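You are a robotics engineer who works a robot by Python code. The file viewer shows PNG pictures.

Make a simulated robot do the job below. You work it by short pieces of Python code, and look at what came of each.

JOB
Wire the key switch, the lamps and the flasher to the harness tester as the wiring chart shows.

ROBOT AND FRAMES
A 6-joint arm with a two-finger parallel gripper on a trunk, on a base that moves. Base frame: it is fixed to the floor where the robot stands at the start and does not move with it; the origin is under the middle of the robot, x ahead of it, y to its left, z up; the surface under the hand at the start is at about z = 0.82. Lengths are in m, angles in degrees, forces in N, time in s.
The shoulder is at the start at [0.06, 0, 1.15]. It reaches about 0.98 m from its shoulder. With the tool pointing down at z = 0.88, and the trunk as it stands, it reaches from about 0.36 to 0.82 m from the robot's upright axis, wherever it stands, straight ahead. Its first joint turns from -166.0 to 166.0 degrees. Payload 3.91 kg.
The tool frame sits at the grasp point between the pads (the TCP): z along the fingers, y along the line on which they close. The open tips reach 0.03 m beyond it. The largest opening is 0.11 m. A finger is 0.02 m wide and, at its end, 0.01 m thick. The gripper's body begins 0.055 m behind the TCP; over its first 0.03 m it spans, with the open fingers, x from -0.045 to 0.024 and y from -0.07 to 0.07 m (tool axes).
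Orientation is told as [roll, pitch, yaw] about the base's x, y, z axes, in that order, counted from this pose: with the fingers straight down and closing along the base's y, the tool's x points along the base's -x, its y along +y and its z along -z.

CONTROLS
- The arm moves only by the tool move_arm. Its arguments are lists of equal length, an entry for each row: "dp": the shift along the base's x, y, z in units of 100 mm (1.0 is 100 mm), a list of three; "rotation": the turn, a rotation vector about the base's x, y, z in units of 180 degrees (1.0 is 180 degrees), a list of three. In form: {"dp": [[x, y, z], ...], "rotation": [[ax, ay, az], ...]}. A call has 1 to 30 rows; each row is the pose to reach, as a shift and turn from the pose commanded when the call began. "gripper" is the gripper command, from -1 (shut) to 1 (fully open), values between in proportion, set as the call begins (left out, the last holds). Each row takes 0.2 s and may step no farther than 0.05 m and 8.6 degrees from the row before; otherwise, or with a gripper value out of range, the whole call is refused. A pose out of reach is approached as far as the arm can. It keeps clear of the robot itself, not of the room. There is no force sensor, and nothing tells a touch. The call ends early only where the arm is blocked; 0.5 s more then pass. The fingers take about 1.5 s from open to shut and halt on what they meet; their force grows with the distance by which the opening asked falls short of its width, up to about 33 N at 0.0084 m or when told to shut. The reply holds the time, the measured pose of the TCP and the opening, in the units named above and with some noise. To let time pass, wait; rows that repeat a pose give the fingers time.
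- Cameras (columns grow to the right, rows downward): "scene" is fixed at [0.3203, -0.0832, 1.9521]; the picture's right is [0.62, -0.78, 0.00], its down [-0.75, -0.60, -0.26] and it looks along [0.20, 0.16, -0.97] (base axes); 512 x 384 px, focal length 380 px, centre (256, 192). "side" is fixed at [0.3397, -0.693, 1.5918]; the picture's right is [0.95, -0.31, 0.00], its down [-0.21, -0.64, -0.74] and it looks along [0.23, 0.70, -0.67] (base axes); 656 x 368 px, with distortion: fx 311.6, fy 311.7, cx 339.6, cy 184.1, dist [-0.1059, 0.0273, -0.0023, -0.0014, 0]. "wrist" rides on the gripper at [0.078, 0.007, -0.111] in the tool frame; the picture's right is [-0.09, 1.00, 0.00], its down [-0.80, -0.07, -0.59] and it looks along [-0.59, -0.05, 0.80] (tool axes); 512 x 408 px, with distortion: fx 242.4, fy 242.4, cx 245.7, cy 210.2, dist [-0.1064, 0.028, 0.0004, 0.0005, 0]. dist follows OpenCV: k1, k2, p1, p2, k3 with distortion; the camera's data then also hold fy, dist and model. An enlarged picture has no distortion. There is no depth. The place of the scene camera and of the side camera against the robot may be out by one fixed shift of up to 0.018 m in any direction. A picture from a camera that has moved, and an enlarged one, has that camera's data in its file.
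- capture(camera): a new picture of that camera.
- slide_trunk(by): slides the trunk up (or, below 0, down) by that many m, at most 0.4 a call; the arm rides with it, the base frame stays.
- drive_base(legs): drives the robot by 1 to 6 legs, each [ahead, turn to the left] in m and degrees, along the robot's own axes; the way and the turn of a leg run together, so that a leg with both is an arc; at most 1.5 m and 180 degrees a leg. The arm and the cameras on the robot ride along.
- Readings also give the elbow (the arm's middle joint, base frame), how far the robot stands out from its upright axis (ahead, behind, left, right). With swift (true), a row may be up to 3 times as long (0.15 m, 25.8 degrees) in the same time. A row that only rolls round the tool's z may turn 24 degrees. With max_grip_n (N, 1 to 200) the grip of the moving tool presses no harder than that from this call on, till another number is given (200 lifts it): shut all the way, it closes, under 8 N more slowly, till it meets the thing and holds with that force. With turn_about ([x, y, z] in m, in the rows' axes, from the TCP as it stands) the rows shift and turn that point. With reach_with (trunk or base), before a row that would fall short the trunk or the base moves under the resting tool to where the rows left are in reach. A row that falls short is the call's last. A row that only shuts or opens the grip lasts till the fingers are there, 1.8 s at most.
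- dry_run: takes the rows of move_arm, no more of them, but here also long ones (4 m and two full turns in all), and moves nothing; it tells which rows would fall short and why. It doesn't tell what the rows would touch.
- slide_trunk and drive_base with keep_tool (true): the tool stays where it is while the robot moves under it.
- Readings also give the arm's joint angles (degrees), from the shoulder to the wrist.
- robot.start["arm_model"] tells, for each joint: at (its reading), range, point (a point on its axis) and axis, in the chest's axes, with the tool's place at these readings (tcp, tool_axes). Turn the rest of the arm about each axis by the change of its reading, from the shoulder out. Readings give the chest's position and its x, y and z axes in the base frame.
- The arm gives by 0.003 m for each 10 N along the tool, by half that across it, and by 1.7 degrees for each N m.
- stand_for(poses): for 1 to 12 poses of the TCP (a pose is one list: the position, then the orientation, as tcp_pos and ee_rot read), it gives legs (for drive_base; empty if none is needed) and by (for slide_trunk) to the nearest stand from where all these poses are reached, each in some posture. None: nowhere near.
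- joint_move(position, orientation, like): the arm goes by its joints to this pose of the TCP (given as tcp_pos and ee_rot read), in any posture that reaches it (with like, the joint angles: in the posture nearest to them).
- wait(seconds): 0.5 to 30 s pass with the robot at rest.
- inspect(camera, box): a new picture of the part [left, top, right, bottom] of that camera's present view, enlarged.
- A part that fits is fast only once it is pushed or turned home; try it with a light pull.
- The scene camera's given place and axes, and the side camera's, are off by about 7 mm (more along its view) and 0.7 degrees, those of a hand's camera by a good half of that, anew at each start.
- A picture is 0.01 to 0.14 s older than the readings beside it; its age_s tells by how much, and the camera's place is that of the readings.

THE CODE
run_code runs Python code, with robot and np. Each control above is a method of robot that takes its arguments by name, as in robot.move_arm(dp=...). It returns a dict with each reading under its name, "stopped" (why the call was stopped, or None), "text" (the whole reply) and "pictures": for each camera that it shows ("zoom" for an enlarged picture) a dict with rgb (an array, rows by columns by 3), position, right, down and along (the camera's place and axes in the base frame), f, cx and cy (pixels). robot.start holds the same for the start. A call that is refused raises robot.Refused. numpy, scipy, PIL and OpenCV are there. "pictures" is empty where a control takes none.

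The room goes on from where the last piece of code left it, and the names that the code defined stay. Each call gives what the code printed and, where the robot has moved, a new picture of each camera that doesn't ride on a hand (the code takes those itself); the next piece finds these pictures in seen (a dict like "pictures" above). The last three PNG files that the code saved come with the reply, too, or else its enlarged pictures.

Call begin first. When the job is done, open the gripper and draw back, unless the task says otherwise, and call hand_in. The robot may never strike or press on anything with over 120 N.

Request:
begin()

```text
The code runs in /workdir/runs/start0.
time: 0.0
tcp_pos: [0.4081, -0.1241, 1.1727]
ee_rot: [0.0, 0.0, 0.0]
finger_gap: 0.1102
joint angles: [19.5, 0.3, 0.0, 123.1, 0.0, 56.6, -19.4]
elbow: [0.0988, -0.0137, 1.5483]
trunk travel left (down, up): [-0.575, 0.035]
robot x, y, heading: [0.0013, -0.0012, 0.2]
stands out: [0.463, 0.26, 0.263, 0.263]
chest position: [-0.0008, -0.0007, 1.1493]
chest axes: [[1.0, 0.0, -0.0001], [0.0, 1.0, 0.0], [0.0001, 0.0, 1.0]]
at 0 s; pictures: scene, side
```

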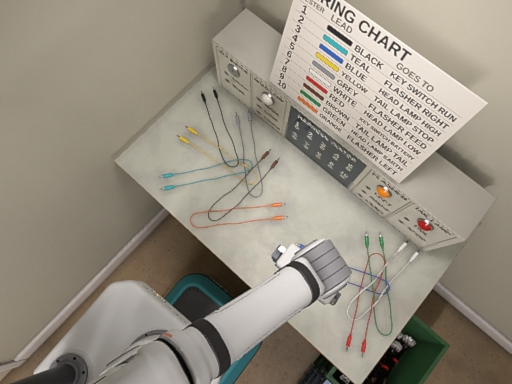

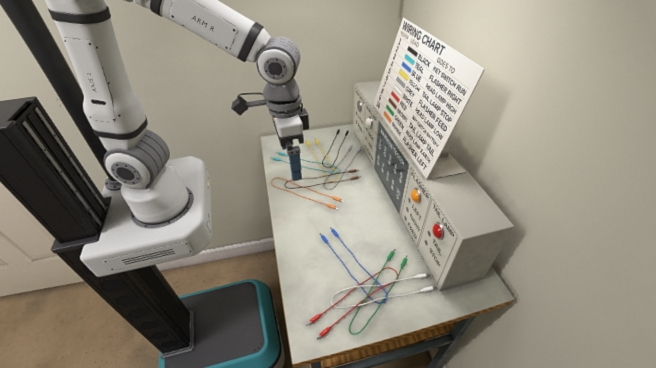

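```python
from PIL import Image
import cv2, json
print(robot.start.keys())
print(robot.start['arm_model'])
print(robot.start['text'])
def save(p,name,scale=1):
    im=Image.fromarray(p['rgb'] if isinstance(p,dict) else p)
    if scale!=1: im=im.resize((int(im.width*scale),int(im.height*scale)),Image.LANCZOS)
    im.save(name)
r=robot.inspect(camera='scene',box=[260,0,490,190]); print(r['text']); z=r['pictures']['zoom']; print({k:v for k,v in z.items() if k!='rgb'},z['rgb'].shape); save(z,'a.png')
r=robot.inspect(camera='scene',box=[200,30,480,260]); save(r['pictures']['zoom'],'b.png')
r=robot.capture(camera='wrist'); w=r['pictures']['wrist']; save(w,'c.png',2);print({k:v for k,v in w.items() if k!='rgb'})
```

```text
dict_keys(['stopped', 'text', 'time', 'tcp_pos', 'ee_rot', 'finger_gap', 'joint angles', 'elbow', 'trunk travel left (down, up)', 'robot x, y, heading', 'stands out', 'chest position', 'chest axes', 'pictures', 'arm_model'])
{'at': [19.45, 0.33, 0.0, 123.07, -0.04, 56.58, -19.39], 'range': [[-164.0, 164.0], [-84.0, 118.0], [0.0, 0.0], [2.0, 147.0], [-164.0, 164.0], [-115.0, 115.0], [-172.0, 172.0]], 'point': [[0.0599, 0.0, -0.1598], [0.0599, 0.0, 0.0002], [0.0606, -0.0002, 0.1202], [0.0977, -0.0134, 0.3999], [0.2105, -0.0532, 0.3663], [0.4086, -0.1232, 0.2278], [0.4086, -0.1232, 0.1578]], 'axis': [[0.0001, 0.0, -1.0], [0.333, 0.9429, 0.0], [0.0, 0.0, 0.0], [0.333, 0.9429, 0.0], [0.7872, -0.278, -0.5504], [0.3327, 0.943, -0.0005], [0.0003, -0.0007, -1.0]], 'slides': [False, False, False, False, False, False, False], 'tcp': [0.4087, -0.1233, 0.0228], 'tool_axes': [[-1.0, 0.0007, -0.0003], [0.0007, 1.0, -0.0007], [0.0003, -0.0007, -1.0]]}
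time: 0.0
tcp_pos: [0.4081, -0.1241, 1.1727]
ee_rot: [0.0, 0.0, 0.0]
finger_gap: 0.1102
joint angles: [19.5, 0.3, 0.0, 123.1, 0.0, 56.6, -19.4]
elbow: [0.0988, -0.0137, 1.5483]
trunk travel left (down, up): [-0.575, 0.035]
robot x, y, heading: [0.0013, -0.0012, 0.2]
stands out: [0.463, 0.26, 0.263, 0.263]
chest position: [-0.0008, -0.0007, 1.1493]
chest axes: [[1.0, 0.0, -0.0001], [0.0, 1.0, 0.0], [0.0001, 0.0, 1.0]]
2.02 times; it has an f, cx and cy of its own
{'position': array([ 0.3203, -0.0832,  1.9521]), 'right': array([ 0.625 , -0.7806,  0.    ]), 'down': array([-0.7536, -0.6034, -0.2607]), 'along': array([ 0.2035,  0.1629, -0.9654]), 'f': 767.1, 'cx': 15.5, 'cy': 388.0, 'age_s': 0.048} (384, 512, 3)
{'position': array([ 0.3309, -0.1162,  1.2856]), 'right': array([ 8.720e-02,  9.962e-01, -7.000e-04]), 'down': array([ 0.8002, -0.0697,  0.5957]), 'along': array([ 0.5934, -0.0525, -0.8033]), 'f': 242.4, 'cx': 245.7, 'cy': 210.2, 'fy': 242.4, 'dist': array([-0.1064,  0.028 ,  0.0004,  0.0005,  0.    ]), 'model': 'radial', 'age_s': 0.029}
at 0 s; pictures: a.png, b.png, c.png
```

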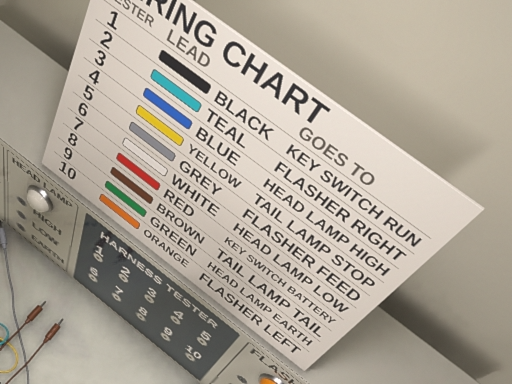

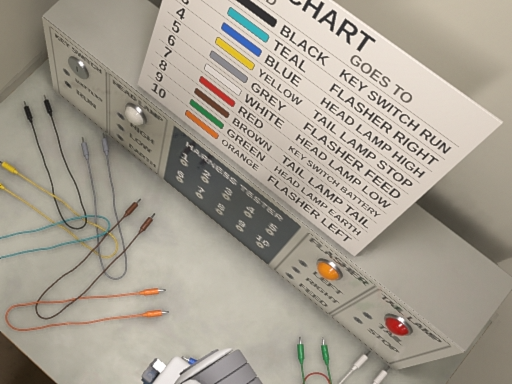

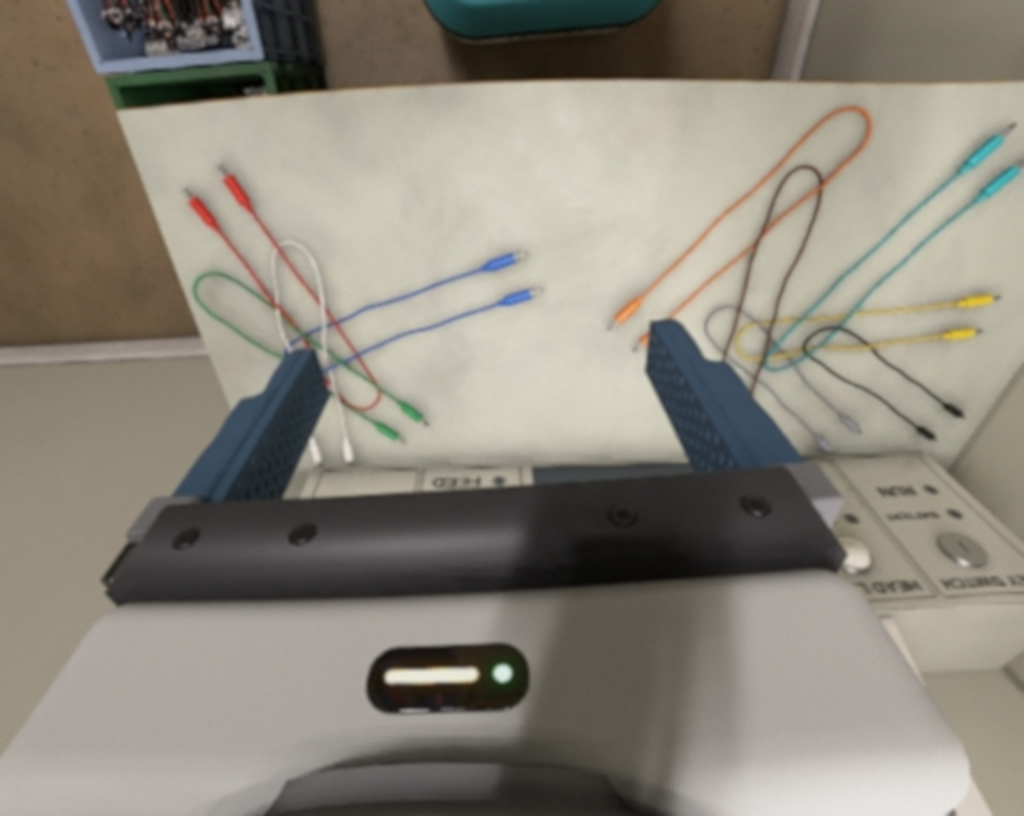

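```python
import time
r=robot.inspect(camera='side',box=[340,70,490,300]); save(r['pictures']['zoom'],'a.png',2)
r=robot.inspect(camera='side',box=[270,210,450,350]); save(r['pictures']['zoom'],'b.png',2)
r=robot.inspect(camera='scene',box=[150,70,300,240]); save(r['pictures']['zoom'],'c.png',2)
for k,p in robot.start['pictures'].items(): print(k,{a:b for a,b in p.items() if a!='rgb'})
```

```text
scene {'position': array([ 0.3203, -0.0832,  1.9521]), 'right': array([ 0.625 , -0.7806,  0.    ]), 'down': array([-0.7536, -0.6034, -0.2607]), 'along': array([ 0.2035,  0.1629, -0.9654]), 'f': 379.6, 'cx': 256.0, 'cy': 192.0, 'age_s': 0.048}
wrist {'position': array([ 0.3309, -0.1162,  1.2856]), 'right': array([ 8.720e-02,  9.962e-01, -7.000e-04]), 'down': array([ 0.8002, -0.0697,  0.5957]), 'along': array([ 0.5934, -0.0525, -0.8033]), 'f': 242.4, 'cx': 245.7, 'cy': 210.2, 'fy': 242.4, 'dist': array([-0.1064,  0.028 ,  0.0004,  0.0005,  0.    ]), 'model': 'radial', 'age_s': 0.029}
side {'position': array([ 0.3397, -0.693 ,  1.5918]), 'right': array([ 0.9506, -0.3103,  0.    ]), 'down': array([-0.2084, -0.6385, -0.7408]), 'along': array([ 0.2299,  0.7043, -0.6717]), 'f': 311.6, 'cx': 339.6, 'cy': 184.1, 'fy': 311.7, 'dist': array([-0.1059,  0.0273, -0.0023, -0.0014,  0.    ]), 'model': 'radial', 'age_s': 0.037}
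at 0 s; pictures: a.png, b.png, c.png
```

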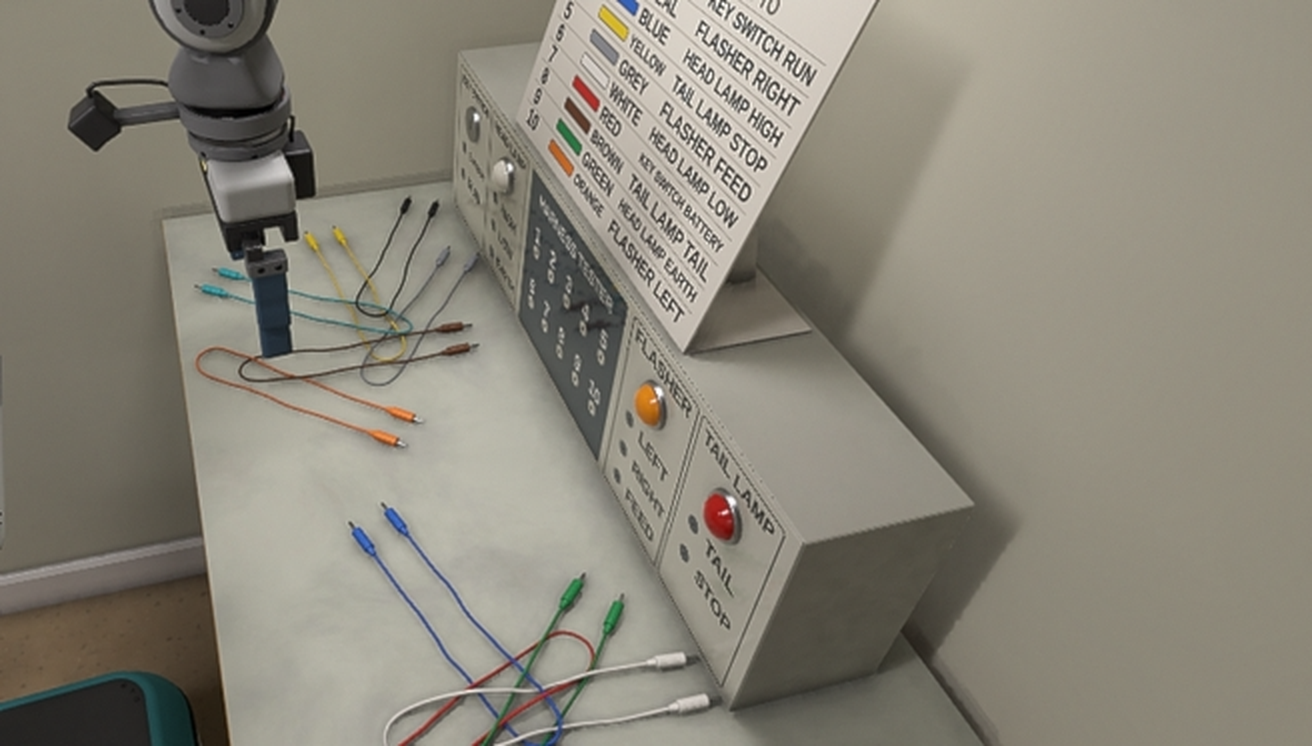

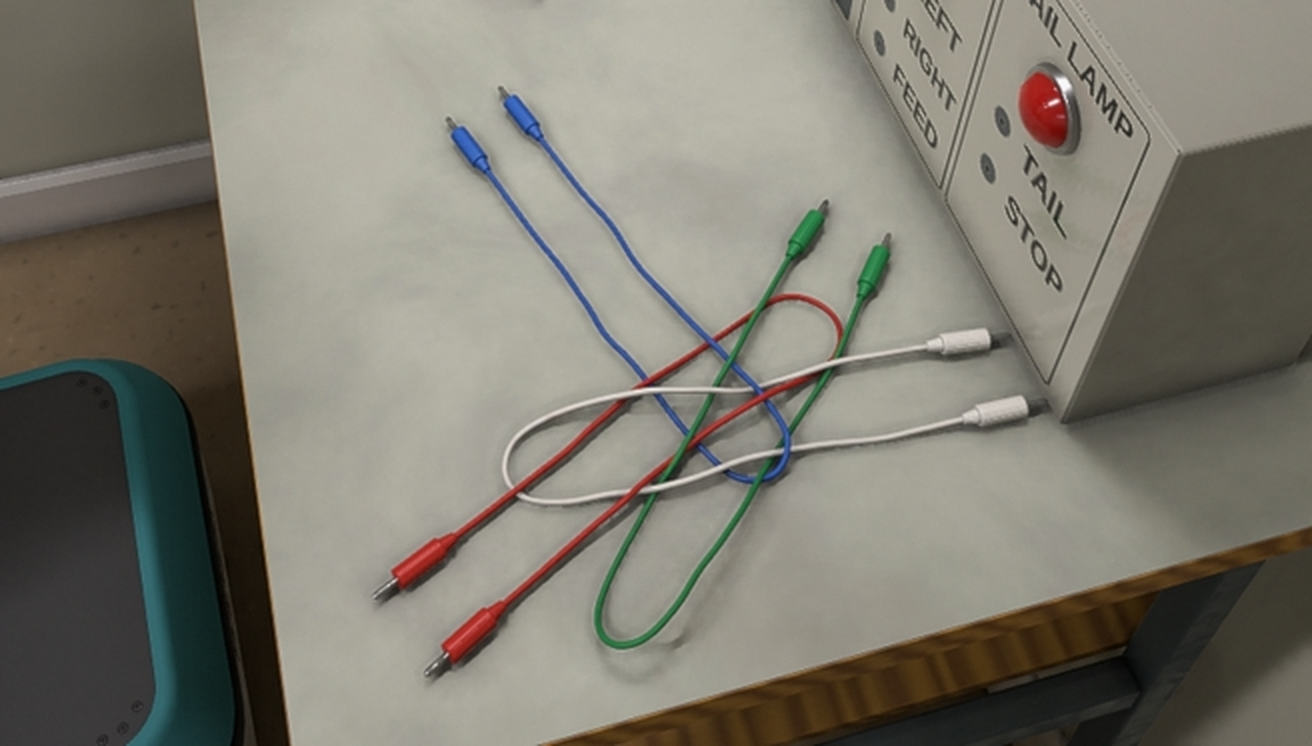

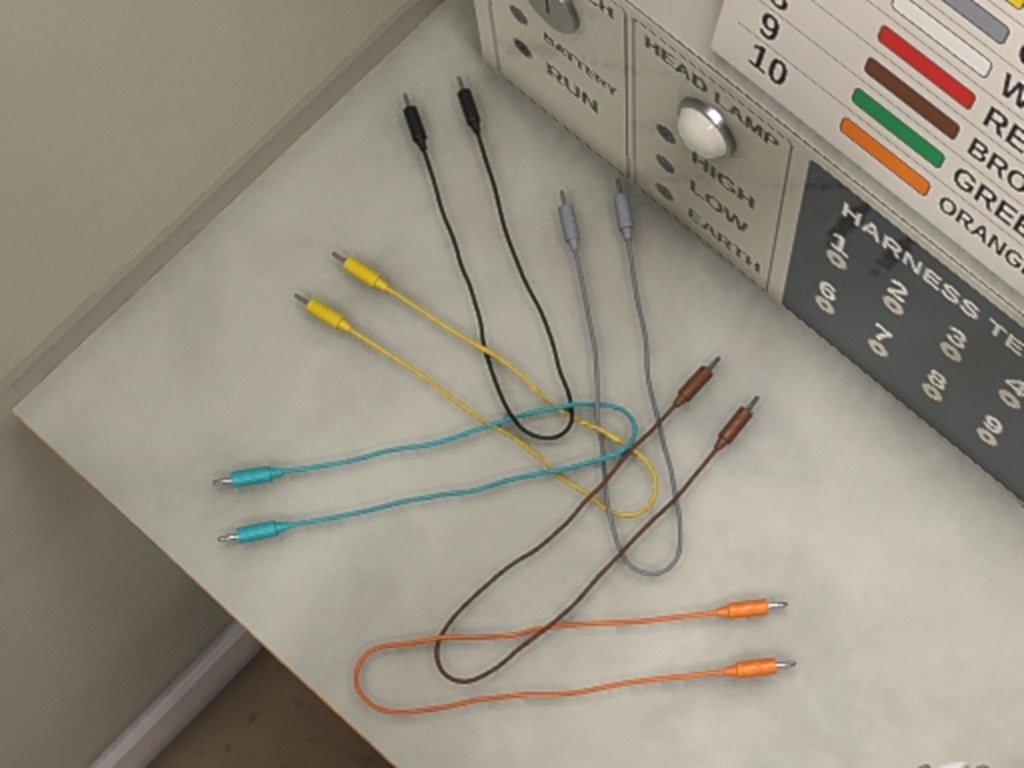

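```python
lib = r'''
import numpy as np, cv2
from PIL import Image, ImageDraw
from scipy.spatial.transform import Rotation as Rot
R0=np.diag([-1.,1,-1])
def rpy2R(r): return Rot.from_euler('xyz',r,degrees=True).as_matrix()@R0
def R2rpy(R): return Rot.from_matrix(R@R0.T).as_euler('xyz',degrees=True)
def unit(v): v=np.asarray(v,float); return v/np.linalg.norm(v)
def camR(p):
    M=np.array([p['right'],p['down'],p['along']],float).T
    u,s,vt=np.linalg.svd(M); return u@vt
def camK(p): return np.array([[p['f'],0,p['cx']],[0,p.get('fy',p['f']),p['cy']],[0,0,1.]])
def ray(p,uv):
    d=p.get('dist',None)
    x=cv2.undistortPointsIter(np.array([[uv]],float),camK(p),None if d is None else np.array(d,float),None,None,(3,50,1e-9))[0,0]
    return np.array(p['position'],float),unit(camR(p)@np.array([x[0],x[1],1]))
def proj(p,X):
    X=np.atleast_2d(np.array(X,float)); Y=(X-p['position'])@camR(p)
    d=p.get('dist',None)
    uv,_=cv2.projectPoints(Y.reshape(-1,1,3),np.zeros(3),np.zeros(3),camK(p),np.zeros(5) if d is None else np.array(d,float))
    uv=uv.reshape(-1,2); return uv[0] if len(uv)==1 else uv
def onplane(p,uv,n,c):
    o,d=ray(p,uv); n=np.array(n,float); return o+d*(c-o@n)/(d@n)
def onz(p,uv,z): return onplane(p,uv,[0,0,1],z)
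def tri(rays):
    A=np.zeros((3,3));b=np.zeros(3)
    for o,d in rays:
        M=np.eye(3)-np.outer(d,d);A+=M;b+=M@o
    X=np.linalg.solve(A,b)
    return X,[float(np.linalg.norm(np.cross(X-o,d))) for o,d in rays]
def save(p,name,scale=1):
    im=Image.fromarray(p['rgb'] if isinstance(p,dict) else p)
    if scale!=1: im=im.resize((int(im.width*scale),int(im.height*scale)),Image.LANCZOS)
    im.save(name)
np.set_printoptions(precision=4,suppress=True,linewidth=160)
'''
open('lib.py','w').write(lib); exec(lib)
S=robot.start['pictures']['scene']; D=robot.start['pictures']['side']; W=robot.start['pictures']['wrist']
for nm,a,b in [('tablecorner L',(115,161),(261,137)),('table R',(362,383),(293,364)),('panel R bottom',(422,251),(440,290)),('panel R top',(467,240),(459,238)),('panel L top',(212,39),(355,82)),('tail lamp',(426,225),(439,231)),('flasher',(384,192),(416,195)),('orange tip',(286,217),(339,209))]:
    print(nm,tri([ray(S,a),ray(D,b)]))
for nm,a in [('black',(203,97)),('black',(215,94)),('yellow',(181,138)),('teal',(166,175)),('teal',(166,187)),('grey',(237,117)),('grey',(250,115)),('brown',(266,154)),('orange',(278,205)),('green',(366,240)),('white',(403,247)),('white',(415,256)),('red',(349,340)),('red',(364,346))]:
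    print(nm,onz(S,a,0.826))
```

```text
tablecorner L (array([0.3635, 0.5174, 0.8229]), [0.0038198026666272852, 0.0038198026666273082])
table R (array([ 0.315 , -0.4461,  0.8433]), [0.004096445497769369, 0.004096445497769394])
panel R bottom (array([ 0.7209, -0.3856,  0.8365]), [0.0016288811840795632, 0.0016288811840795795])
panel R top (array([ 0.7154, -0.3873,  1.07  ]), [0.00702376518855825, 0.007023765188558143])
panel L top (array([0.7728, 0.4331, 1.0577]), [0.00042346632141771054, 0.0004234663214177436])
tail lamp (array([ 0.721 , -0.3128,  1.002 ]), [0.0010468917719706164, 0.0010468917719708031])
flasher (array([ 0.7271, -0.1817,  1.0021]), [0.0007878503763303555, 0.0007878503763305561])
orange tip (array([ 0.5558, -0.0134,  0.8317]), [0.0036382839440078293, 0.003638283944007711])
black [0.7017 0.4459 0.826 ]
black [0.7348 0.4221 0.826 ]
yellow [0.5474 0.4056 0.826 ]
teal [0.4255 0.3596 0.826 ]
teal [0.3967 0.3335 0.826 ]
grey [0.716  0.3126 0.826 ]
grey [0.7479 0.2841 0.826 ]
brown [0.6745 0.1599 0.826 ]
orange [0.5675 0.0289 0.826 ]
green [ 0.6466 -0.2406  0.826 ]
white [ 0.6979 -0.3378  0.826 ]
white [ 0.6977 -0.3797  0.826 ]
red [ 0.3866 -0.3614  0.826 ]
red [ 0.3998 -0.4027  0.826 ]
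at 0 s; pictures: none, as the robot has not moved
```

```python
lib2 = r'''
class St: pass
def readpose(r): return np.array(r['tcp_pos'],float), rpy2R(r['ee_rot'])
def rows_to(p0,Ra,wps,step=0.03,astep=6.0):
    out=[];p=p0;R=Ra
    for (q,Q) in wps:
        q=np.array(q,float); rv=Rot.from_matrix(Q@R.T).as_rotvec()
        n=max(1,int(np.ceil(max(np.linalg.norm(q-p)/step,np.degrees(np.linalg.norm(rv))/astep)-1e-9)))
        for i in range(1,n+1):
            out.append((p+(q-p)*i/n,Rot.from_rotvec(rv*i/n).as_matrix()@R))
        p=q;R=Q
    return out
def fmt(rows,p0,Ra):
    return dict(dp=[((p-p0)*10).tolist() for p,R in rows],rotation=[(Rot.from_matrix(R@Ra.T).as_rotvec()/np.pi).tolist() for p,R in rows])
def brief(r):
    return 't=%.1f p=%s rpy=%s gap=%.4f j=%s stop=%s'%(r['time'],r['tcp_pos'],r['ee_rot'],r['finger_gap'],r['joint angles'],r['stopped'])
class Halt(Exception): pass
def path(wps,step=0.03,astep=6.0,hold=0,quiet=True,**kw):
    rows=rows_to(st.p,st.R,wps,step,astep); rows+= [rows[-1]]*hold
    while rows:
        k=min(len(rows),30)
        while k>1 and max(np.linalg.norm(Rot.from_matrix(R@st.R.T).as_rotvec()) for p,R in rows[:k])>np.radians(170): k-=1
        ch=rows[:k]; rows=rows[k:]
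        r=robot.move_arm(**fmt(ch,st.p,st.R),**kw); st.r=r
        st.p,st.R=ch[-1]
        mp,mR=readpose(r)
        e=np.linalg.norm(mp-st.p); ea=np.degrees(np.linalg.norm(Rot.from_matrix(mR@st.R.T).as_rotvec()))
        if r['stopped'] or e>0.012 or ea>4:
            print('HALT',r['text'],'cmd',st.p,R2rpy(st.R)); st.p,st.R=mp,mR; raise Halt()
    if not quiet: print(brief(r),'err',(mp-st.p)*1000,round(ea,2))
    return r
def go(p=None,R=None,**kw):
    if R is not None and np.shape(R)==(3,): R=rpy2R(R)
    return path([(st.p if p is None else p, st.R if R is None else R)],**kw)
def dry(wps,step=0.2,astep=30):
    rows=rows_to(st.p,st.R,wps,step,astep)
    return robot.dry_run(**fmt(rows,st.p,st.R))
def shot(cam='wrist',box=None):
    r=robot.capture(camera=cam) if box is None else robot.inspect(camera=cam,box=[int(round(b)) for b in box])
    p=r['pictures'][cam if box is None else 'zoom']; p=dict(p); p['tcp'],p['R']=readpose(r); p['cam']=cam; p['gap']=r['finger_gap']; p['cmd']=(st.p.copy(),st.R.copy()); p['j']=r['joint angles']
    return p
def flip(p): return np.ascontiguousarray((p['rgb'] if isinstance(p,dict) else p)[::-1,::-1])
'''
open('lib2.py','w').write(lib2); exec(lib2)
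st=St()
rs=[robot.capture(camera='wrist') for i in range(8)]
for r in rs: print(r['tcp_pos'],r['ee_rot'],r['pictures']['wrist']['position'],r['pictures']['wrist']['along'],r['time'])
st.p=np.mean([r['tcp_pos'] for r in rs],0); st.R=R0.copy()
print(dry([([0.56,0.02,1.06],rpy2R([0,-45,0]))])['text'])
go([0.56,0.02,1.06],[0,-45,0],quiet=False)
w=shot(); save(flip(w),'a.png',2)
```

```text
Traceback (most recent call last):
  File "code4", line 48, in <module>
    for r in rs: print(r['tcp_pos'],r['ee_rot'],r['pictures']['wrist']['position'],r['pictures']['wrist']['along'],r['time'])
                       ~^^^^^^^^^^^
KeyError: 'tcp_pos'
at 0 s; pictures: none, as the robot has not moved
```

```python
print(rs[0].keys(), rs[0]['text'])
for r in rs: print(r['pictures']['wrist']['position'],r['pictures']['wrist']['along'])
for i in range(6):
    r=robot.wait(seconds=0.5); print(brief(r))
```

```text
dict_keys(['stopped', 'text', 'taken', 'pictures']) taken
[ 0.3309 -0.1162  1.2856] [ 0.5934 -0.0525 -0.8033]
[ 0.3309 -0.1162  1.2856] [ 0.5934 -0.0525 -0.8033]
[ 0.3309 -0.1162  1.2856] [ 0.5934 -0.0525 -0.8033]
[ 0.3309 -0.1162  1.2856] [ 0.5934 -0.0525 -0.8033]
[ 0.3309 -0.1162  1.2856] [ 0.5934 -0.0525 -0.8033]
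[ 0.3309 -0.1162  1.2856] [ 0.5934 -0.0525 -0.8033]
[ 0.3309 -0.1162  1.2856] [ 0.5934 -0.0525 -0.8033]
[ 0.3309 -0.1162  1.2856] [ 0.5934 -0.0525 -0.8033]
t=0.5 p=[0.4081, -0.1241, 1.1727] rpy=[0.0, 0.0, 0.0] gap=0.1102 j=[19.4, 0.3, 0.0, 123.1, 0.0, 56.6, -19.4] stop=None
t=1.0 p=[0.4081, -0.1241, 1.1727] rpy=[0.0, 0.0, 0.0] gap=0.1102 j=[19.5, 0.3, 0.0, 123.1, 0.0, 56.6, -19.4] stop=None
t=1.5 p=[0.4081, -0.1241, 1.1727] rpy=[0.0, 0.0, 0.0] gap=0.1102 j=[19.5, 0.3, 0.0, 123.1, 0.0, 56.6, -19.4] stop=None
t=2.0 p=[0.4081, -0.1241, 1.1727] rpy=[0.0, 0.0, 0.0] gap=0.1102 j=[19.5, 0.3, 0.0, 123.1, 0.0, 56.6, -19.4] stop=None
t=2.5 p=[0.4081, -0.1241, 1.1727] rpy=[0.0, 0.0, 0.0] gap=0.1102 j=[19.5, 0.3, 0.0, 123.1, 0.0, 56.6, -19.4] stop=None
t=3.1 p=[0.4081, -0.1241, 1.1727] rpy=[0.0, 0.0, 0.0] gap=0.1102 j=[19.5, 0.3, 0.0, 123.1, 0.0, 56.6, -19.4] stop=None
at 3 s; pictures: scene, side
```

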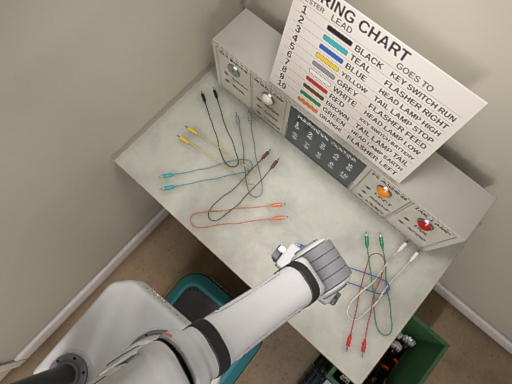

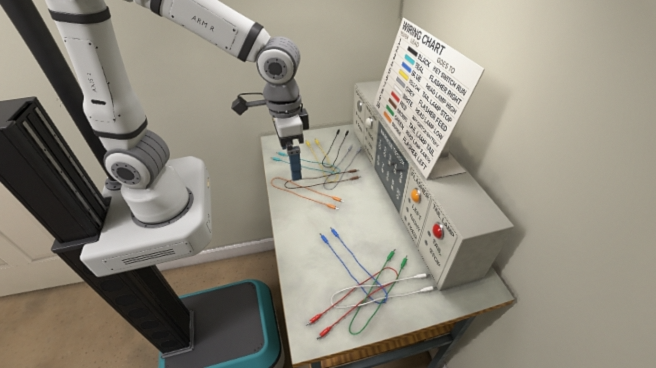

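```python
lib2=lib2.replace("p['tcp'],p['R']=readpose(r); p['cam']=cam; p['gap']=r['finger_gap']; p['cmd']=(st.p.copy(),st.R.copy()); p['j']=r['joint angles']","r=st.r; p['tcp'],p['R']=readpose(r); p['cam']=cam; p['gap']=r['finger_gap']; p['cmd']=(st.p.copy(),st.R.copy()); p['j']=r['joint angles']")
open('lib2.py','w').write(lib2); exec(lib2)
st=St(); st.r=r; st.p,st.R=readpose(r)
print(dry([([0.56,0.02,1.06],rpy2R([0,-45,0]))])['text'])
go([0.56,0.02,1.06],[0,-45,0],quiet=False)
w=shot(); save(flip(w),'a.png',2)
st.r=robot.wait(seconds=0.5); print(brief(st.r))
```

```text
would fall short: row 2 (row 2: the arm can't take that pose from this posture; short by 0.058 m and 11.0 degrees; another posture of the arm reaches the last pose; with reach_with the robot looks for a place from which the rows are in reach)
HALT time: 5.0
tcp_pos: [0.5217, -0.0155, 1.0891]
ee_rot: [-0.3, -33.9, 0.1]
finger_gap: 0.1102
joint angles: [2.2, 9.4, 0.0, 135.1, 31.2, 1.7, -33.1]
elbow: [0.1649, -0.0048, 1.5394]
out of reach, approached as far as the arm can: row 7 (row 7: the arm can't take that pose from this posture; short by 0.027 m and 5.0 degrees)
joints allow a turn about the tool's z of: [240.0, -160.0]
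trunk travel left (down, up): [-0.575, 0.035]
robot x, y, heading: [0.0013, -0.0012, 0.2]
stands out: [0.548, 0.26, 0.263, 0.263]
chest position: [-0.0008, -0.0006, 1.1493]
chest axes: [[1.0, 0.0, -0.0001], [0.0, 1.0, -0.0001], [0.0001, 0.0001, 1.0]] cmd [0.56 0.02 1.06] [  0. -45.   0.]
Traceback (most recent call last):
  File "code6", line 6, in <module>
    go([0.56,0.02,1.06],[0,-45,0],quiet=False)
    ~~^^^^^^^^^^^^^^^^^^^^^^^^^^^^^^^^^^^^^^^^
Halt
at 5 s; pictures: scene, side
```

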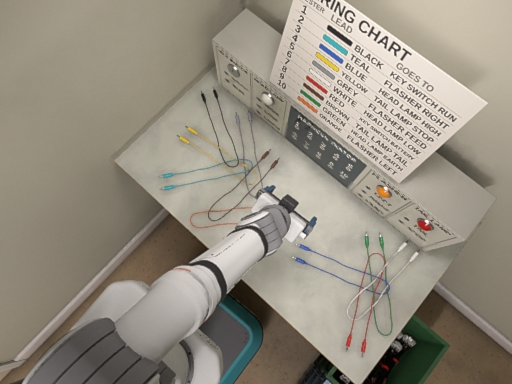

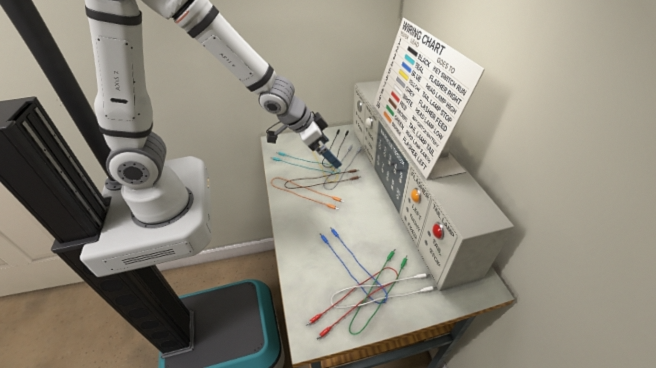

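```python
lib3=r'''
AM=robot.start['arm_model']; JI=[0,1,3,4,5,6]
_at=np.array(AM['at']);_pt=np.array(AM['point']);_ax=np.array(AM['axis']);_rng=np.array(AM['range'])
_T0=np.array(AM['tool_axes']).T
def fk(q,full=False):
    R=np.eye(3);t=np.zeros(3);axs=[];pts=[]
    for i in JI:
        a=unit(_ax[i]); axs.append(R@a); pts.append(R@_pt[i]+t)
        Ri=Rot.from_rotvec(a*np.radians(q[i]-_at[i])).as_matrix()
        t=t+R@(_pt[i]-Ri@_pt[i]); R=R@Ri
    p=R@np.array(AM['tcp'])+t; Rt=R@_T0
    return (p,Rt,np.array(axs),np.array(pts)) if full else (p,Rt)
def ik(p,R,q0,chest):
    q=np.array(q0,float).copy(); p=np.array(p)-np.array(chest)
    for it in range(100):
        a,A,axs,pts=fk(q,True)
        e=np.r_[p-a,0.3*Rot.from_matrix(R@A.T).as_rotvec()]
        if np.linalg.norm(e)<1e-4: return q,True
        J=np.vstack([np.cross(axs,a-pts).T,0.3*axs.T])
        dq=J.T@np.linalg.solve(J@J.T+1e-5*np.eye(6),e)
        m=np.abs(dq).max()
        if m>0.3: dq*=0.3/m
        q[JI]+=np.degrees(dq)
    return q,False
def inlim(q,m=0): return all(_rng[i][0]+m<=q[i]<=_rng[i][1]-m for i in JI)
def simpath(wps,chest=None,q=None,p0=None,Ra=None):
    chest=st.r['chest position'] if chest is None else chest
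    q=np.array(st.r['joint angles'],float) if q is None else np.array(q,float); Q=[q]; ok=True
    for p,R in rows_to(st.p if p0 is None else p0,st.R if Ra is None else Ra,wps,0.03,6):
        q,o=ik(p,R,q,chest); Q.append(q); ok&=o and inlim(q,1)
    Q=np.array(Q); return ok,Q
'''
open('lib3.py','w').write(lib3); exec(lib3)
r=robot.wait(seconds=0.5); st.r=r; st.p,st.R=readpose(r); print(brief(r))
a,A=fk(r['joint angles']); print(a+r['chest position'],R2rpy(A))
def TR(yaw,tilt): return rpy2R([0,-tilt,yaw])
for cz in [1.15,1.0,0.9,0.8]:
    print('chest',cz)
    for nm,p,yaw,t in [('mid top',[0.70,0,0.99],-4,40),('mid back',[0.60,0,1.0],-4,40),('mid low',[0.7,0,0.88],-4,40),('table',[0.5,0,0.84],-4,40),('L',[0.73,0.39,0.95],-4,40),('R',[0.68,-0.28,0.93],-4,40),('red',[0.39,-0.38,0.84],-150,40),('red',[0.39,-0.38,0.84],210,40),('teal',[0.41,0.35,0.84],135,40),('yellow',[0.55,0.4,0.84],95,40),('blue',[0.5,-0.1,0.84],100,40),('black',[0.72,0.44,0.84],50,40)]:
        q0=np.array([-np.degrees(np.arctan2(p[1],p[0])),30,0,100,0,50,0.]); q0[6]=-q0[0]-yaw
        q,ok=ik(p,TR(yaw,t),q0,[0,0,cz]); print('  ',nm,ok and inlim(q),q.round(0))
```

```text
t=5.5 p=[0.5219, -0.0155, 1.089] rpy=[-0.3, -33.9, 0.1] gap=0.1102 j=[2.2, 9.5, 0.0, 135.1, 31.2, 1.7, -33.1] stop=None
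[ 0.5218 -0.0154  1.088 ] [ -0.4129 -33.9601   0.1003]
chest 1.15
   mid top True [ -1.  39.   0. 109.  23.  -8. -19.]
   mid back True [ -1.  29.   0. 128.  12. -17.  -7.]
   mid low True [ -1.  52.   0. 107.  10. -19.  -6.]
   table True [ -2.  52.   0. 138.   5. -50.   1.]
   L True [-37.  60.   0.  71. -58.  30.  87.]
   R True [  29.   50.    0.   98.  107.   17. -128.]
   red True [ 35.  59.   0.  97. -47.  53. 153.]
   red False [  35.   59.    0.   97.  -47.   53. -207.]
   teal True [ -30.   57.    0.  104.   57.   48. -155.]
   yellow True [ -28.   61.    0.   92.   79.   37. -137.]
   blue True [  26.   58.    0.  103.   40.   54. -160.]
   black True [-31.  71.   0.  67.  72.  13. -87.]
chest 1.0
   mid top True [ -1.  24.   0. 105. -16.  12.  20.]
   mid back True [ -1.  11.   0. 122. -28.   7.  32.]
   mid low True [ -1.  34.   0. 109.  48.  -4. -44.]
   table True [ -2.  24.   0. 144.   8. -28.  -2.]
   L True [-37.  48.   0.  69. -42.  39.  68.]
   R True [ 29.  35.   0.  97.  57.  19. -75.]
   red True [ 35.  42.   0. 102. -41.  63. 143.]
   red False [  35.   42.    0.  102.  -41.   63. -217.]
   teal True [ -30.   39.    0.  108.   48.   56. -141.]
   yellow True [ -28.   44.    0.   97.   64.   41. -118.]
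   blue True [  26.   39.    0.  107.   35.   64. -151.]
   black True [-31.  56.   0.  72.  42.  19. -56.]
chest 0.9
   mid top True [-1. 18.  0. 97. -8. 25. 11.]
   mid back True [ -1.   4.   0. 114.  -9.  22.  12.]
   mid low True [ -1.  25.   0. 105. -18.  10.  22.]
   table True [ -2.   7.   0. 142.  24.  -9. -19.]
   L True [-37.  44.   0.  61. -34.  48.  58.]
   R True [ 29.  28.   0.  92.  36.  28. -52.]
   red True [ 35.  32.   0. 100. -38.  72. 135.]
   red False [  35.   32.    0.  100.  -38.   72. -225.]
   teal True [ -30.   29.    0.  107.   43.   65. -131.]
   yellow True [ -28.   35.    0.   95.   54.   47. -104.]
   blue True [  26.   29.    0.  106.   32.   74. -144.]
   black True [-31.  48.   0.  70.  29.  26. -41.]
chest 0.8
   mid top True [-1. 15.  0. 86. -5. 40.  8.]
   mid back True [ -1.   0.   0. 102.  -6.  38.   8.]
   mid low True [-1. 18.  0. 98. -8. 24. 11.]
   table True [ -2.  -6.   0. 135. -19.  11.  23.]
   L True [-37.  43.   0.  47. -28.  61.  48.]
   R True [ 29.  23.   0.  83.  25.  40. -40.]
   red True [ 35.  25.   0.  94. -36.  82. 127.]
   red False [  35.   25.    0.   94.  -36.   82. -233.]
   teal True [ -30.   21.    0.  101.   40.   75. -122.]
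   yellow True [-28.  28.   0.  89.  46.  55. -92.]
   blue True [  26.   22.    0.  100.   31.   86. -137.]
   black True [-31.  43.   0.  63.  21.  37. -32.]
at 6 s; pictures: scene, side
```

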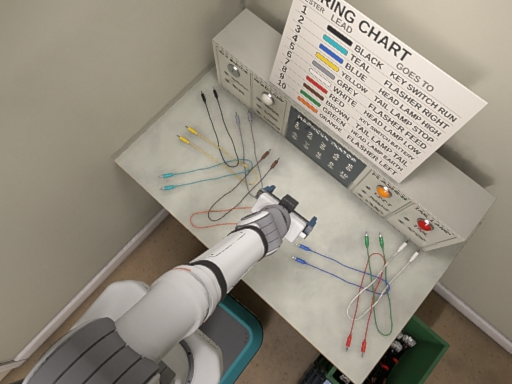

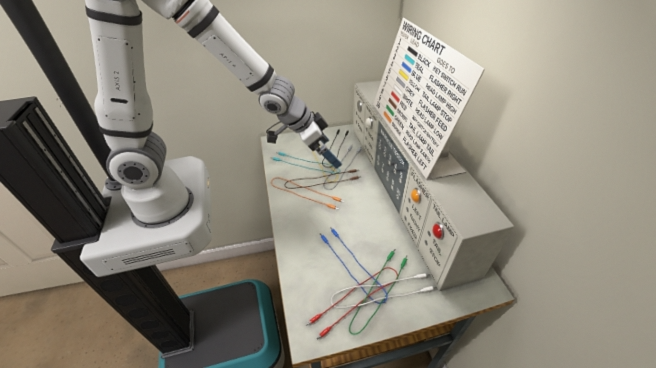

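```python
ok,Q=simpath([([0.52,-0.02,1.09],TR(0,10))]); print(ok,Q.round(0))
go([0.52,-0.02,1.09],TR(0,10),quiet=False)
r=robot.slide_trunk(by=-0.35,keep_tool=True); print(r['text']); st.r=r; st.p,st.R=readpose(r)
```

```text
True [[  2.  10.   0. 135.  31.   2. -33.]
 [  2.  10.   0. 132.   5.  11.  -7.]
 [  2.  11.   0. 128.   2.  19.  -5.]
 [  3.  13.   0. 124.   1.  27.  -4.]
 [  3.  15.   0. 120.   1.  35.  -3.]]
t=6.9 p=[0.5193, -0.0192, 1.0894] rpy=[-0.1, -10.3, -0.2] gap=0.1102 j=[2.5, 14.5, 0.0, 120.7, 0.6, 34.6, -2.8] stop=None err [-0.7  0.8 -0.6] 0.38
time: 12.6
tcp_pos: [0.5204, -0.0179, 1.0904]
ee_rot: [-0.1, -10.3, -0.2]
finger_gap: 0.1102
joint angles: [2.4, 3.9, 0.0, 77.3, 0.3, 88.6, -2.3]
elbow: [0.125, -0.0041, 1.197]
trunk travel left (down, up): [-0.225, 0.385]
robot x, y, heading: [0.0013, -0.0012, 0.2]
stands out: [0.555, 0.26, 0.263, 0.263]
chest position: [0.0005, -0.0007, 0.8012]
chest axes: [[1.0, 0.0, 0.0], [0.0, 1.0, 0.0], [0.0, 0.0, 1.0]]
at 13 s; pictures: scene, side
```

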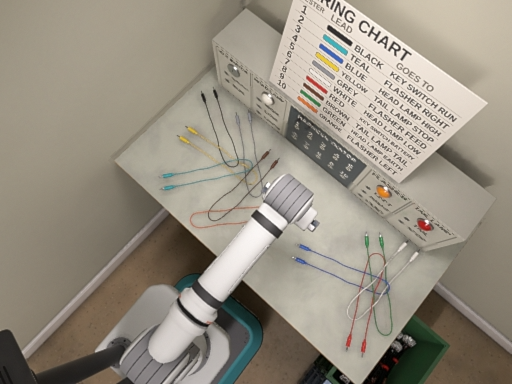

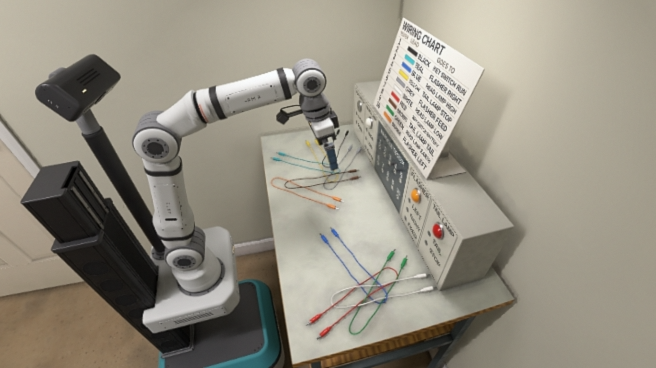

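```python
def mv(wps,**kw):
    ok,Q=simpath(wps)
    if not ok or Q[:,5].min()<4:
        print('SIM FAIL',ok,Q.round(0)); raise Halt()
    return path(wps,**kw)
def to(p=None,R=None,**kw):
    return mv([(st.p if p is None else np.array(p,float), st.R if R is None else R)],**kw)
def settle(s=0.5):
    st.r=robot.wait(seconds=s); return st.r
SV=[]
for i,(p,yaw) in enumerate([([0.63,0.02,1.03],-4),([0.65,0.30,1.03],-4),([0.61,-0.22,1.03],-4)]):
    to(p,TR(yaw,45),quiet=False); settle(); print(brief(st.r))
    w=shot(); SV.append(w); save(flip(w),'abc'[i]+'.png',2)
```

```text
t=14.3 p=[0.6297, 0.021, 1.0287] rpy=[-0.2, -44.7, -3.7] gap=0.1102 j=[-4.2, 2.5, 0.0, 97.3, -9.8, 36.2, 13.6] stop=None err [-0.3  1.  -1.3] 0.37
t=14.8 p=[0.6296, 0.0207, 1.0285] rpy=[-0.2, -44.6, -3.7] gap=0.1102 j=[-4.2, 2.5, 0.0, 97.3, -9.8, 36.2, 13.6] stop=None
t=17.3 p=[0.6468, 0.2995, 1.029] rpy=[-0.3, -44.6, -3.7] gap=0.1102 j=[-34.9, 19.5, 0.0, 74.8, -33.5, 53.3, 51.3] stop=None err [-3.2 -0.5 -1. ] 0.46
t=17.8 p=[0.6469, 0.2991, 1.0291] rpy=[-0.2, -44.6, -3.7] gap=0.1102 j=[-34.9, 19.5, 0.0, 74.8, -33.5, 53.2, 51.3] stop=None
t=21.9 p=[0.6097, -0.2209, 1.0307] rpy=[-0.1, -44.6, -3.7] gap=0.1102 j=[27.5, 7.0, 0.0, 91.6, 24.9, 42.0, -36.5] stop=None err [-0.3 -0.9  0.7] 0.47
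t=22.4 p=[0.609, -0.2201, 1.0297] rpy=[-0.2, -44.6, -3.7] gap=0.1102 j=[27.4, 7.0, 0.0, 91.6, 24.7, 41.8, -36.2] stop=None
at 22 s; pictures: scene, side, a.png, b.png, c.png
```

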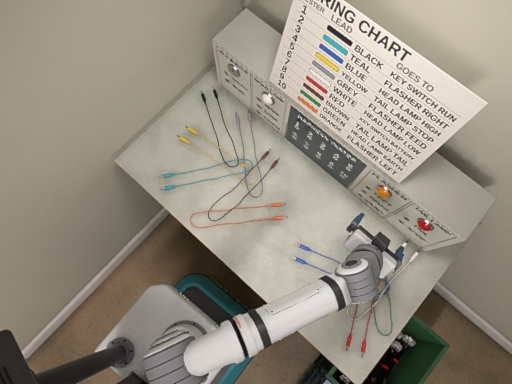

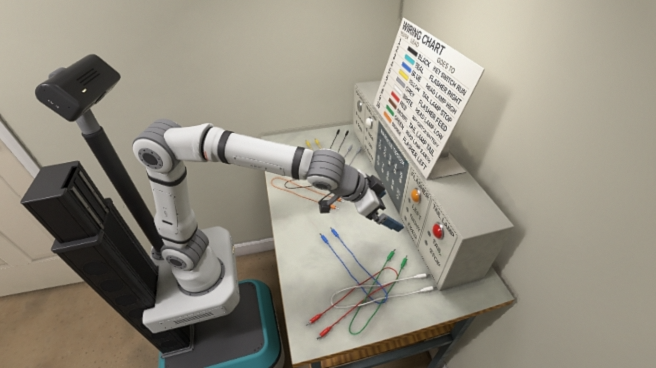

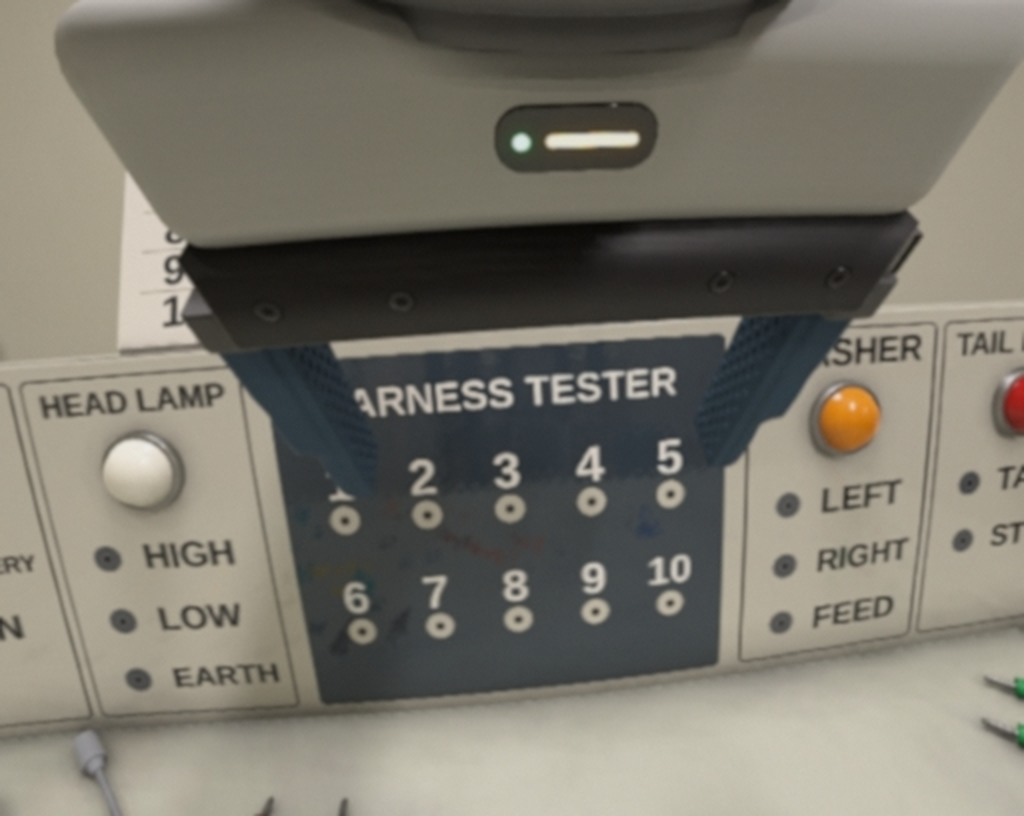

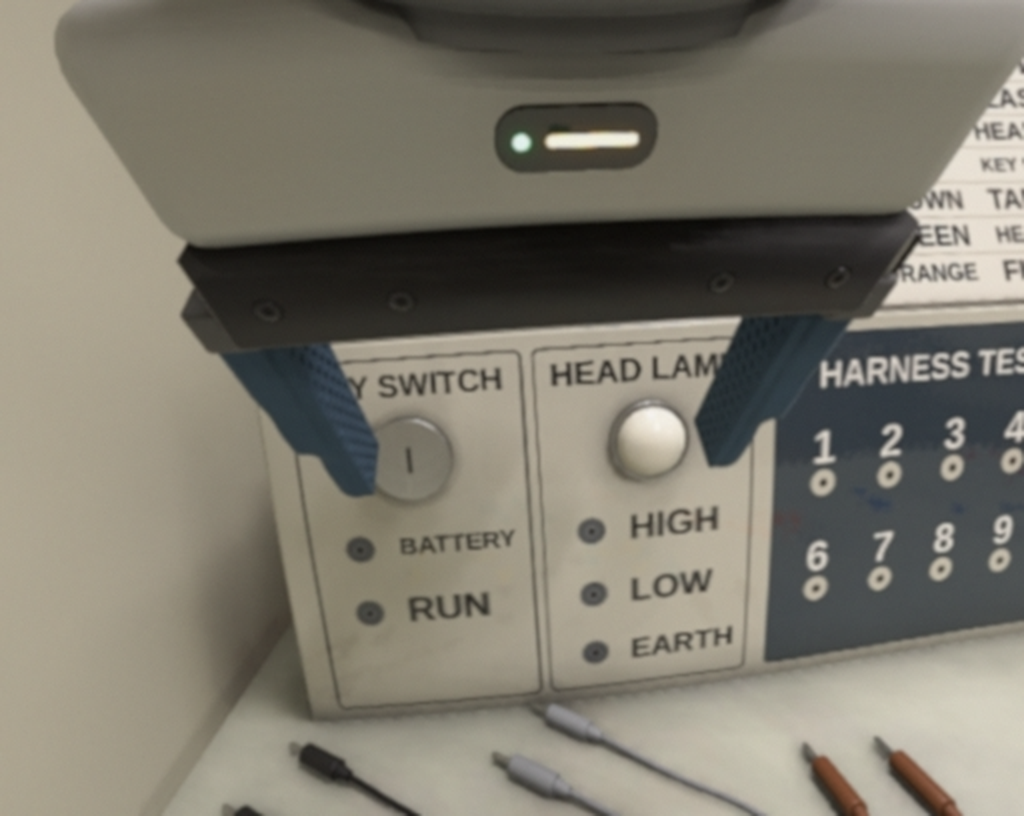

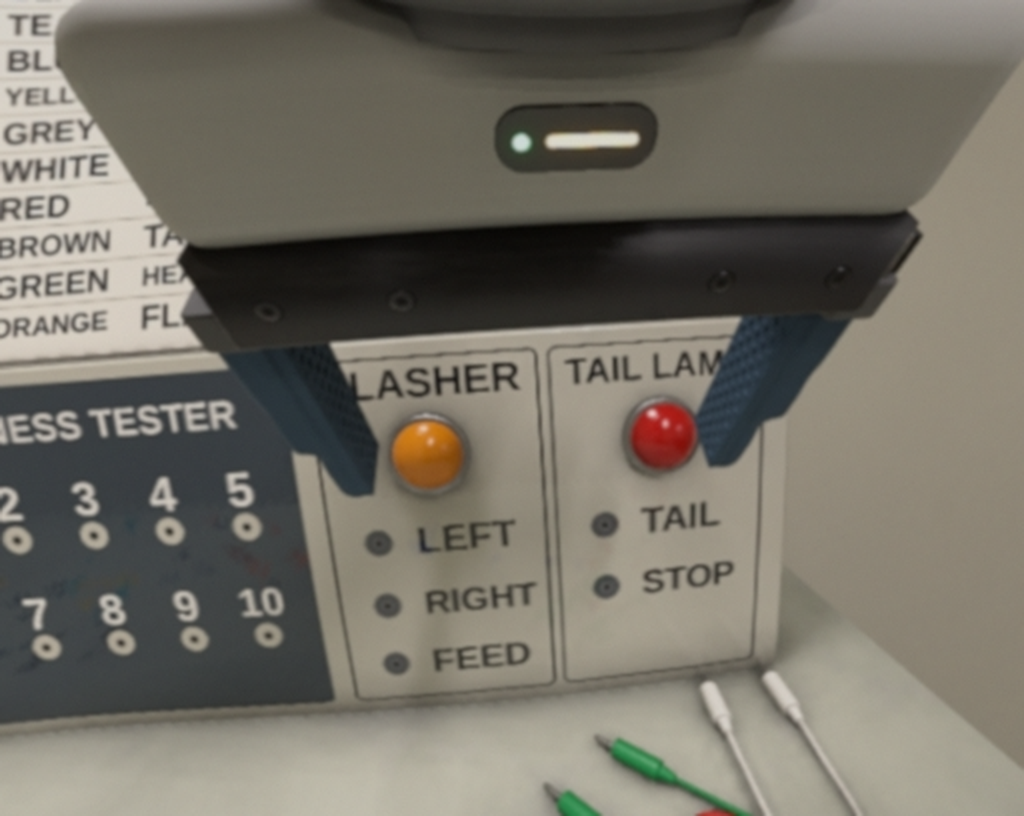

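```python
def uf(x,y,s=2,W=512,H=408): return (W-x/s-0.5,H-y/s-0.5)
obs={0:{'1':(345,520),'2':(427,515),'3':(510,508),'4':(591,501),'5':(670,494),'6':(362,631),'7':(440,626),'8':(518,619),'9':(595,611),'10':(669,602),'HIGH':(107,558),'LOW':(123,621),'EARTH':(138,679),'LEFT':(788,504),'RIGHT':(784,565),'FEED':(780,622),'TAIL':(969,482),'STOP':(962,539)},
1:{'BATT':(360,549),'RUN':(370,613),'HIGH':(591,531),'LOW':(593,593),'EARTH':(595,652),'1':(823,482),'2':(889,474),'3':(952,467),'6':(815,588),'7':(879,578),'8':(940,569),'9':(999,559)},
2:{'LEFT':(378,542),'RIGHT':(387,605),'FEED':(396,663),'TAIL':(604,524),'STOP':(606,586),'3':(94,535),'4':(170,531),'5':(247,526),'7':(46,647),'8':(120,643),'9':(194,639),'10':(268,635),'2':(17,540)}}
SK={}
for k in list(obs[0]):
    rr=[ray(SV[i],uf(*obs[i][k])) for i in obs if k in obs[i]]
    X,e=tri(rr); SK[k]=X; print(k,X,np.round(e,4))
P=np.array(list(SK.values())); c=P.mean(0); n=np.linalg.svd(P-c)[2][2]; n*=np.sign(n[0]); print(n,np.degrees(np.arctan2(n[1],n[0])))
for k in ['BATT','RUN']:
    SK[k]=onplane(SV[1],uf(*obs[1][k]),n,n@c); print(k,SK[k])
w=shot(); u=proj(w,SK['RIGHT']); z=shot('wrist',[u[0]-50,u[1]-40,u[0]+50,u[1]+40]); print(z['rgb'].shape,z['f']); save(flip(z),'a.png',2)
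z=shot('wrist',[110,0,240,90]); save(flip(z),'b.png',2)
z=shot('side',[300,295,370,345]); save(z,'c.png',1.5)
```

```text
1 [0.7573 0.1128 0.9489] [0.0003 0.0003]
2 [0.754  0.0676 0.9493] [0.0006 0.0004 0.0006]
3 [0.7513 0.0216 0.9494] [0.0006 0.0006 0.0006]
4 [ 0.7478 -0.0245  0.9499] [0.0001 0.0001]
5 [ 0.7449 -0.0702  0.9501] [0.0005 0.0005]
6 [0.7576 0.113  0.8785] [0.0002 0.0002]
7 [0.7541 0.0677 0.8794] [0.0008 0.0005 0.0007]
8 [0.7513 0.0219 0.8793] [0.0009 0.0006 0.0007]
9 [ 0.7486 -0.0242  0.8797] [0.0007 0.0005 0.0004]
10 [ 0.745  -0.0699  0.8806] [0.0001 0.0001]
HIGH [0.7653 0.2547 0.9341] [0.0005 0.0005]
LOW [0.7658 0.2546 0.894 ] [0.0001 0.0001]
EARTH [0.7656 0.2546 0.8541] [0.0002 0.0002]
LEFT [ 0.7399 -0.1435  0.9361] [0.0002 0.0002]
RIGHT [ 0.7404 -0.1434  0.8959] [0.0002 0.0002]
FEED [ 0.7408 -0.1435  0.8557] [0.0002 0.0002]
TAIL [ 0.7322 -0.2722  0.936 ] [0.0002 0.0002]
STOP [ 0.7326 -0.2725  0.8962] [0. 0.]
[ 0.998  -0.0633  0.0036] -3.6301950155032525
BATT [0.774  0.3842 0.9333]
RUN [0.7741 0.384  0.8928]
(410, 512, 3) 1117.9
at 22 s; pictures: a.png, b.png, c.png
```

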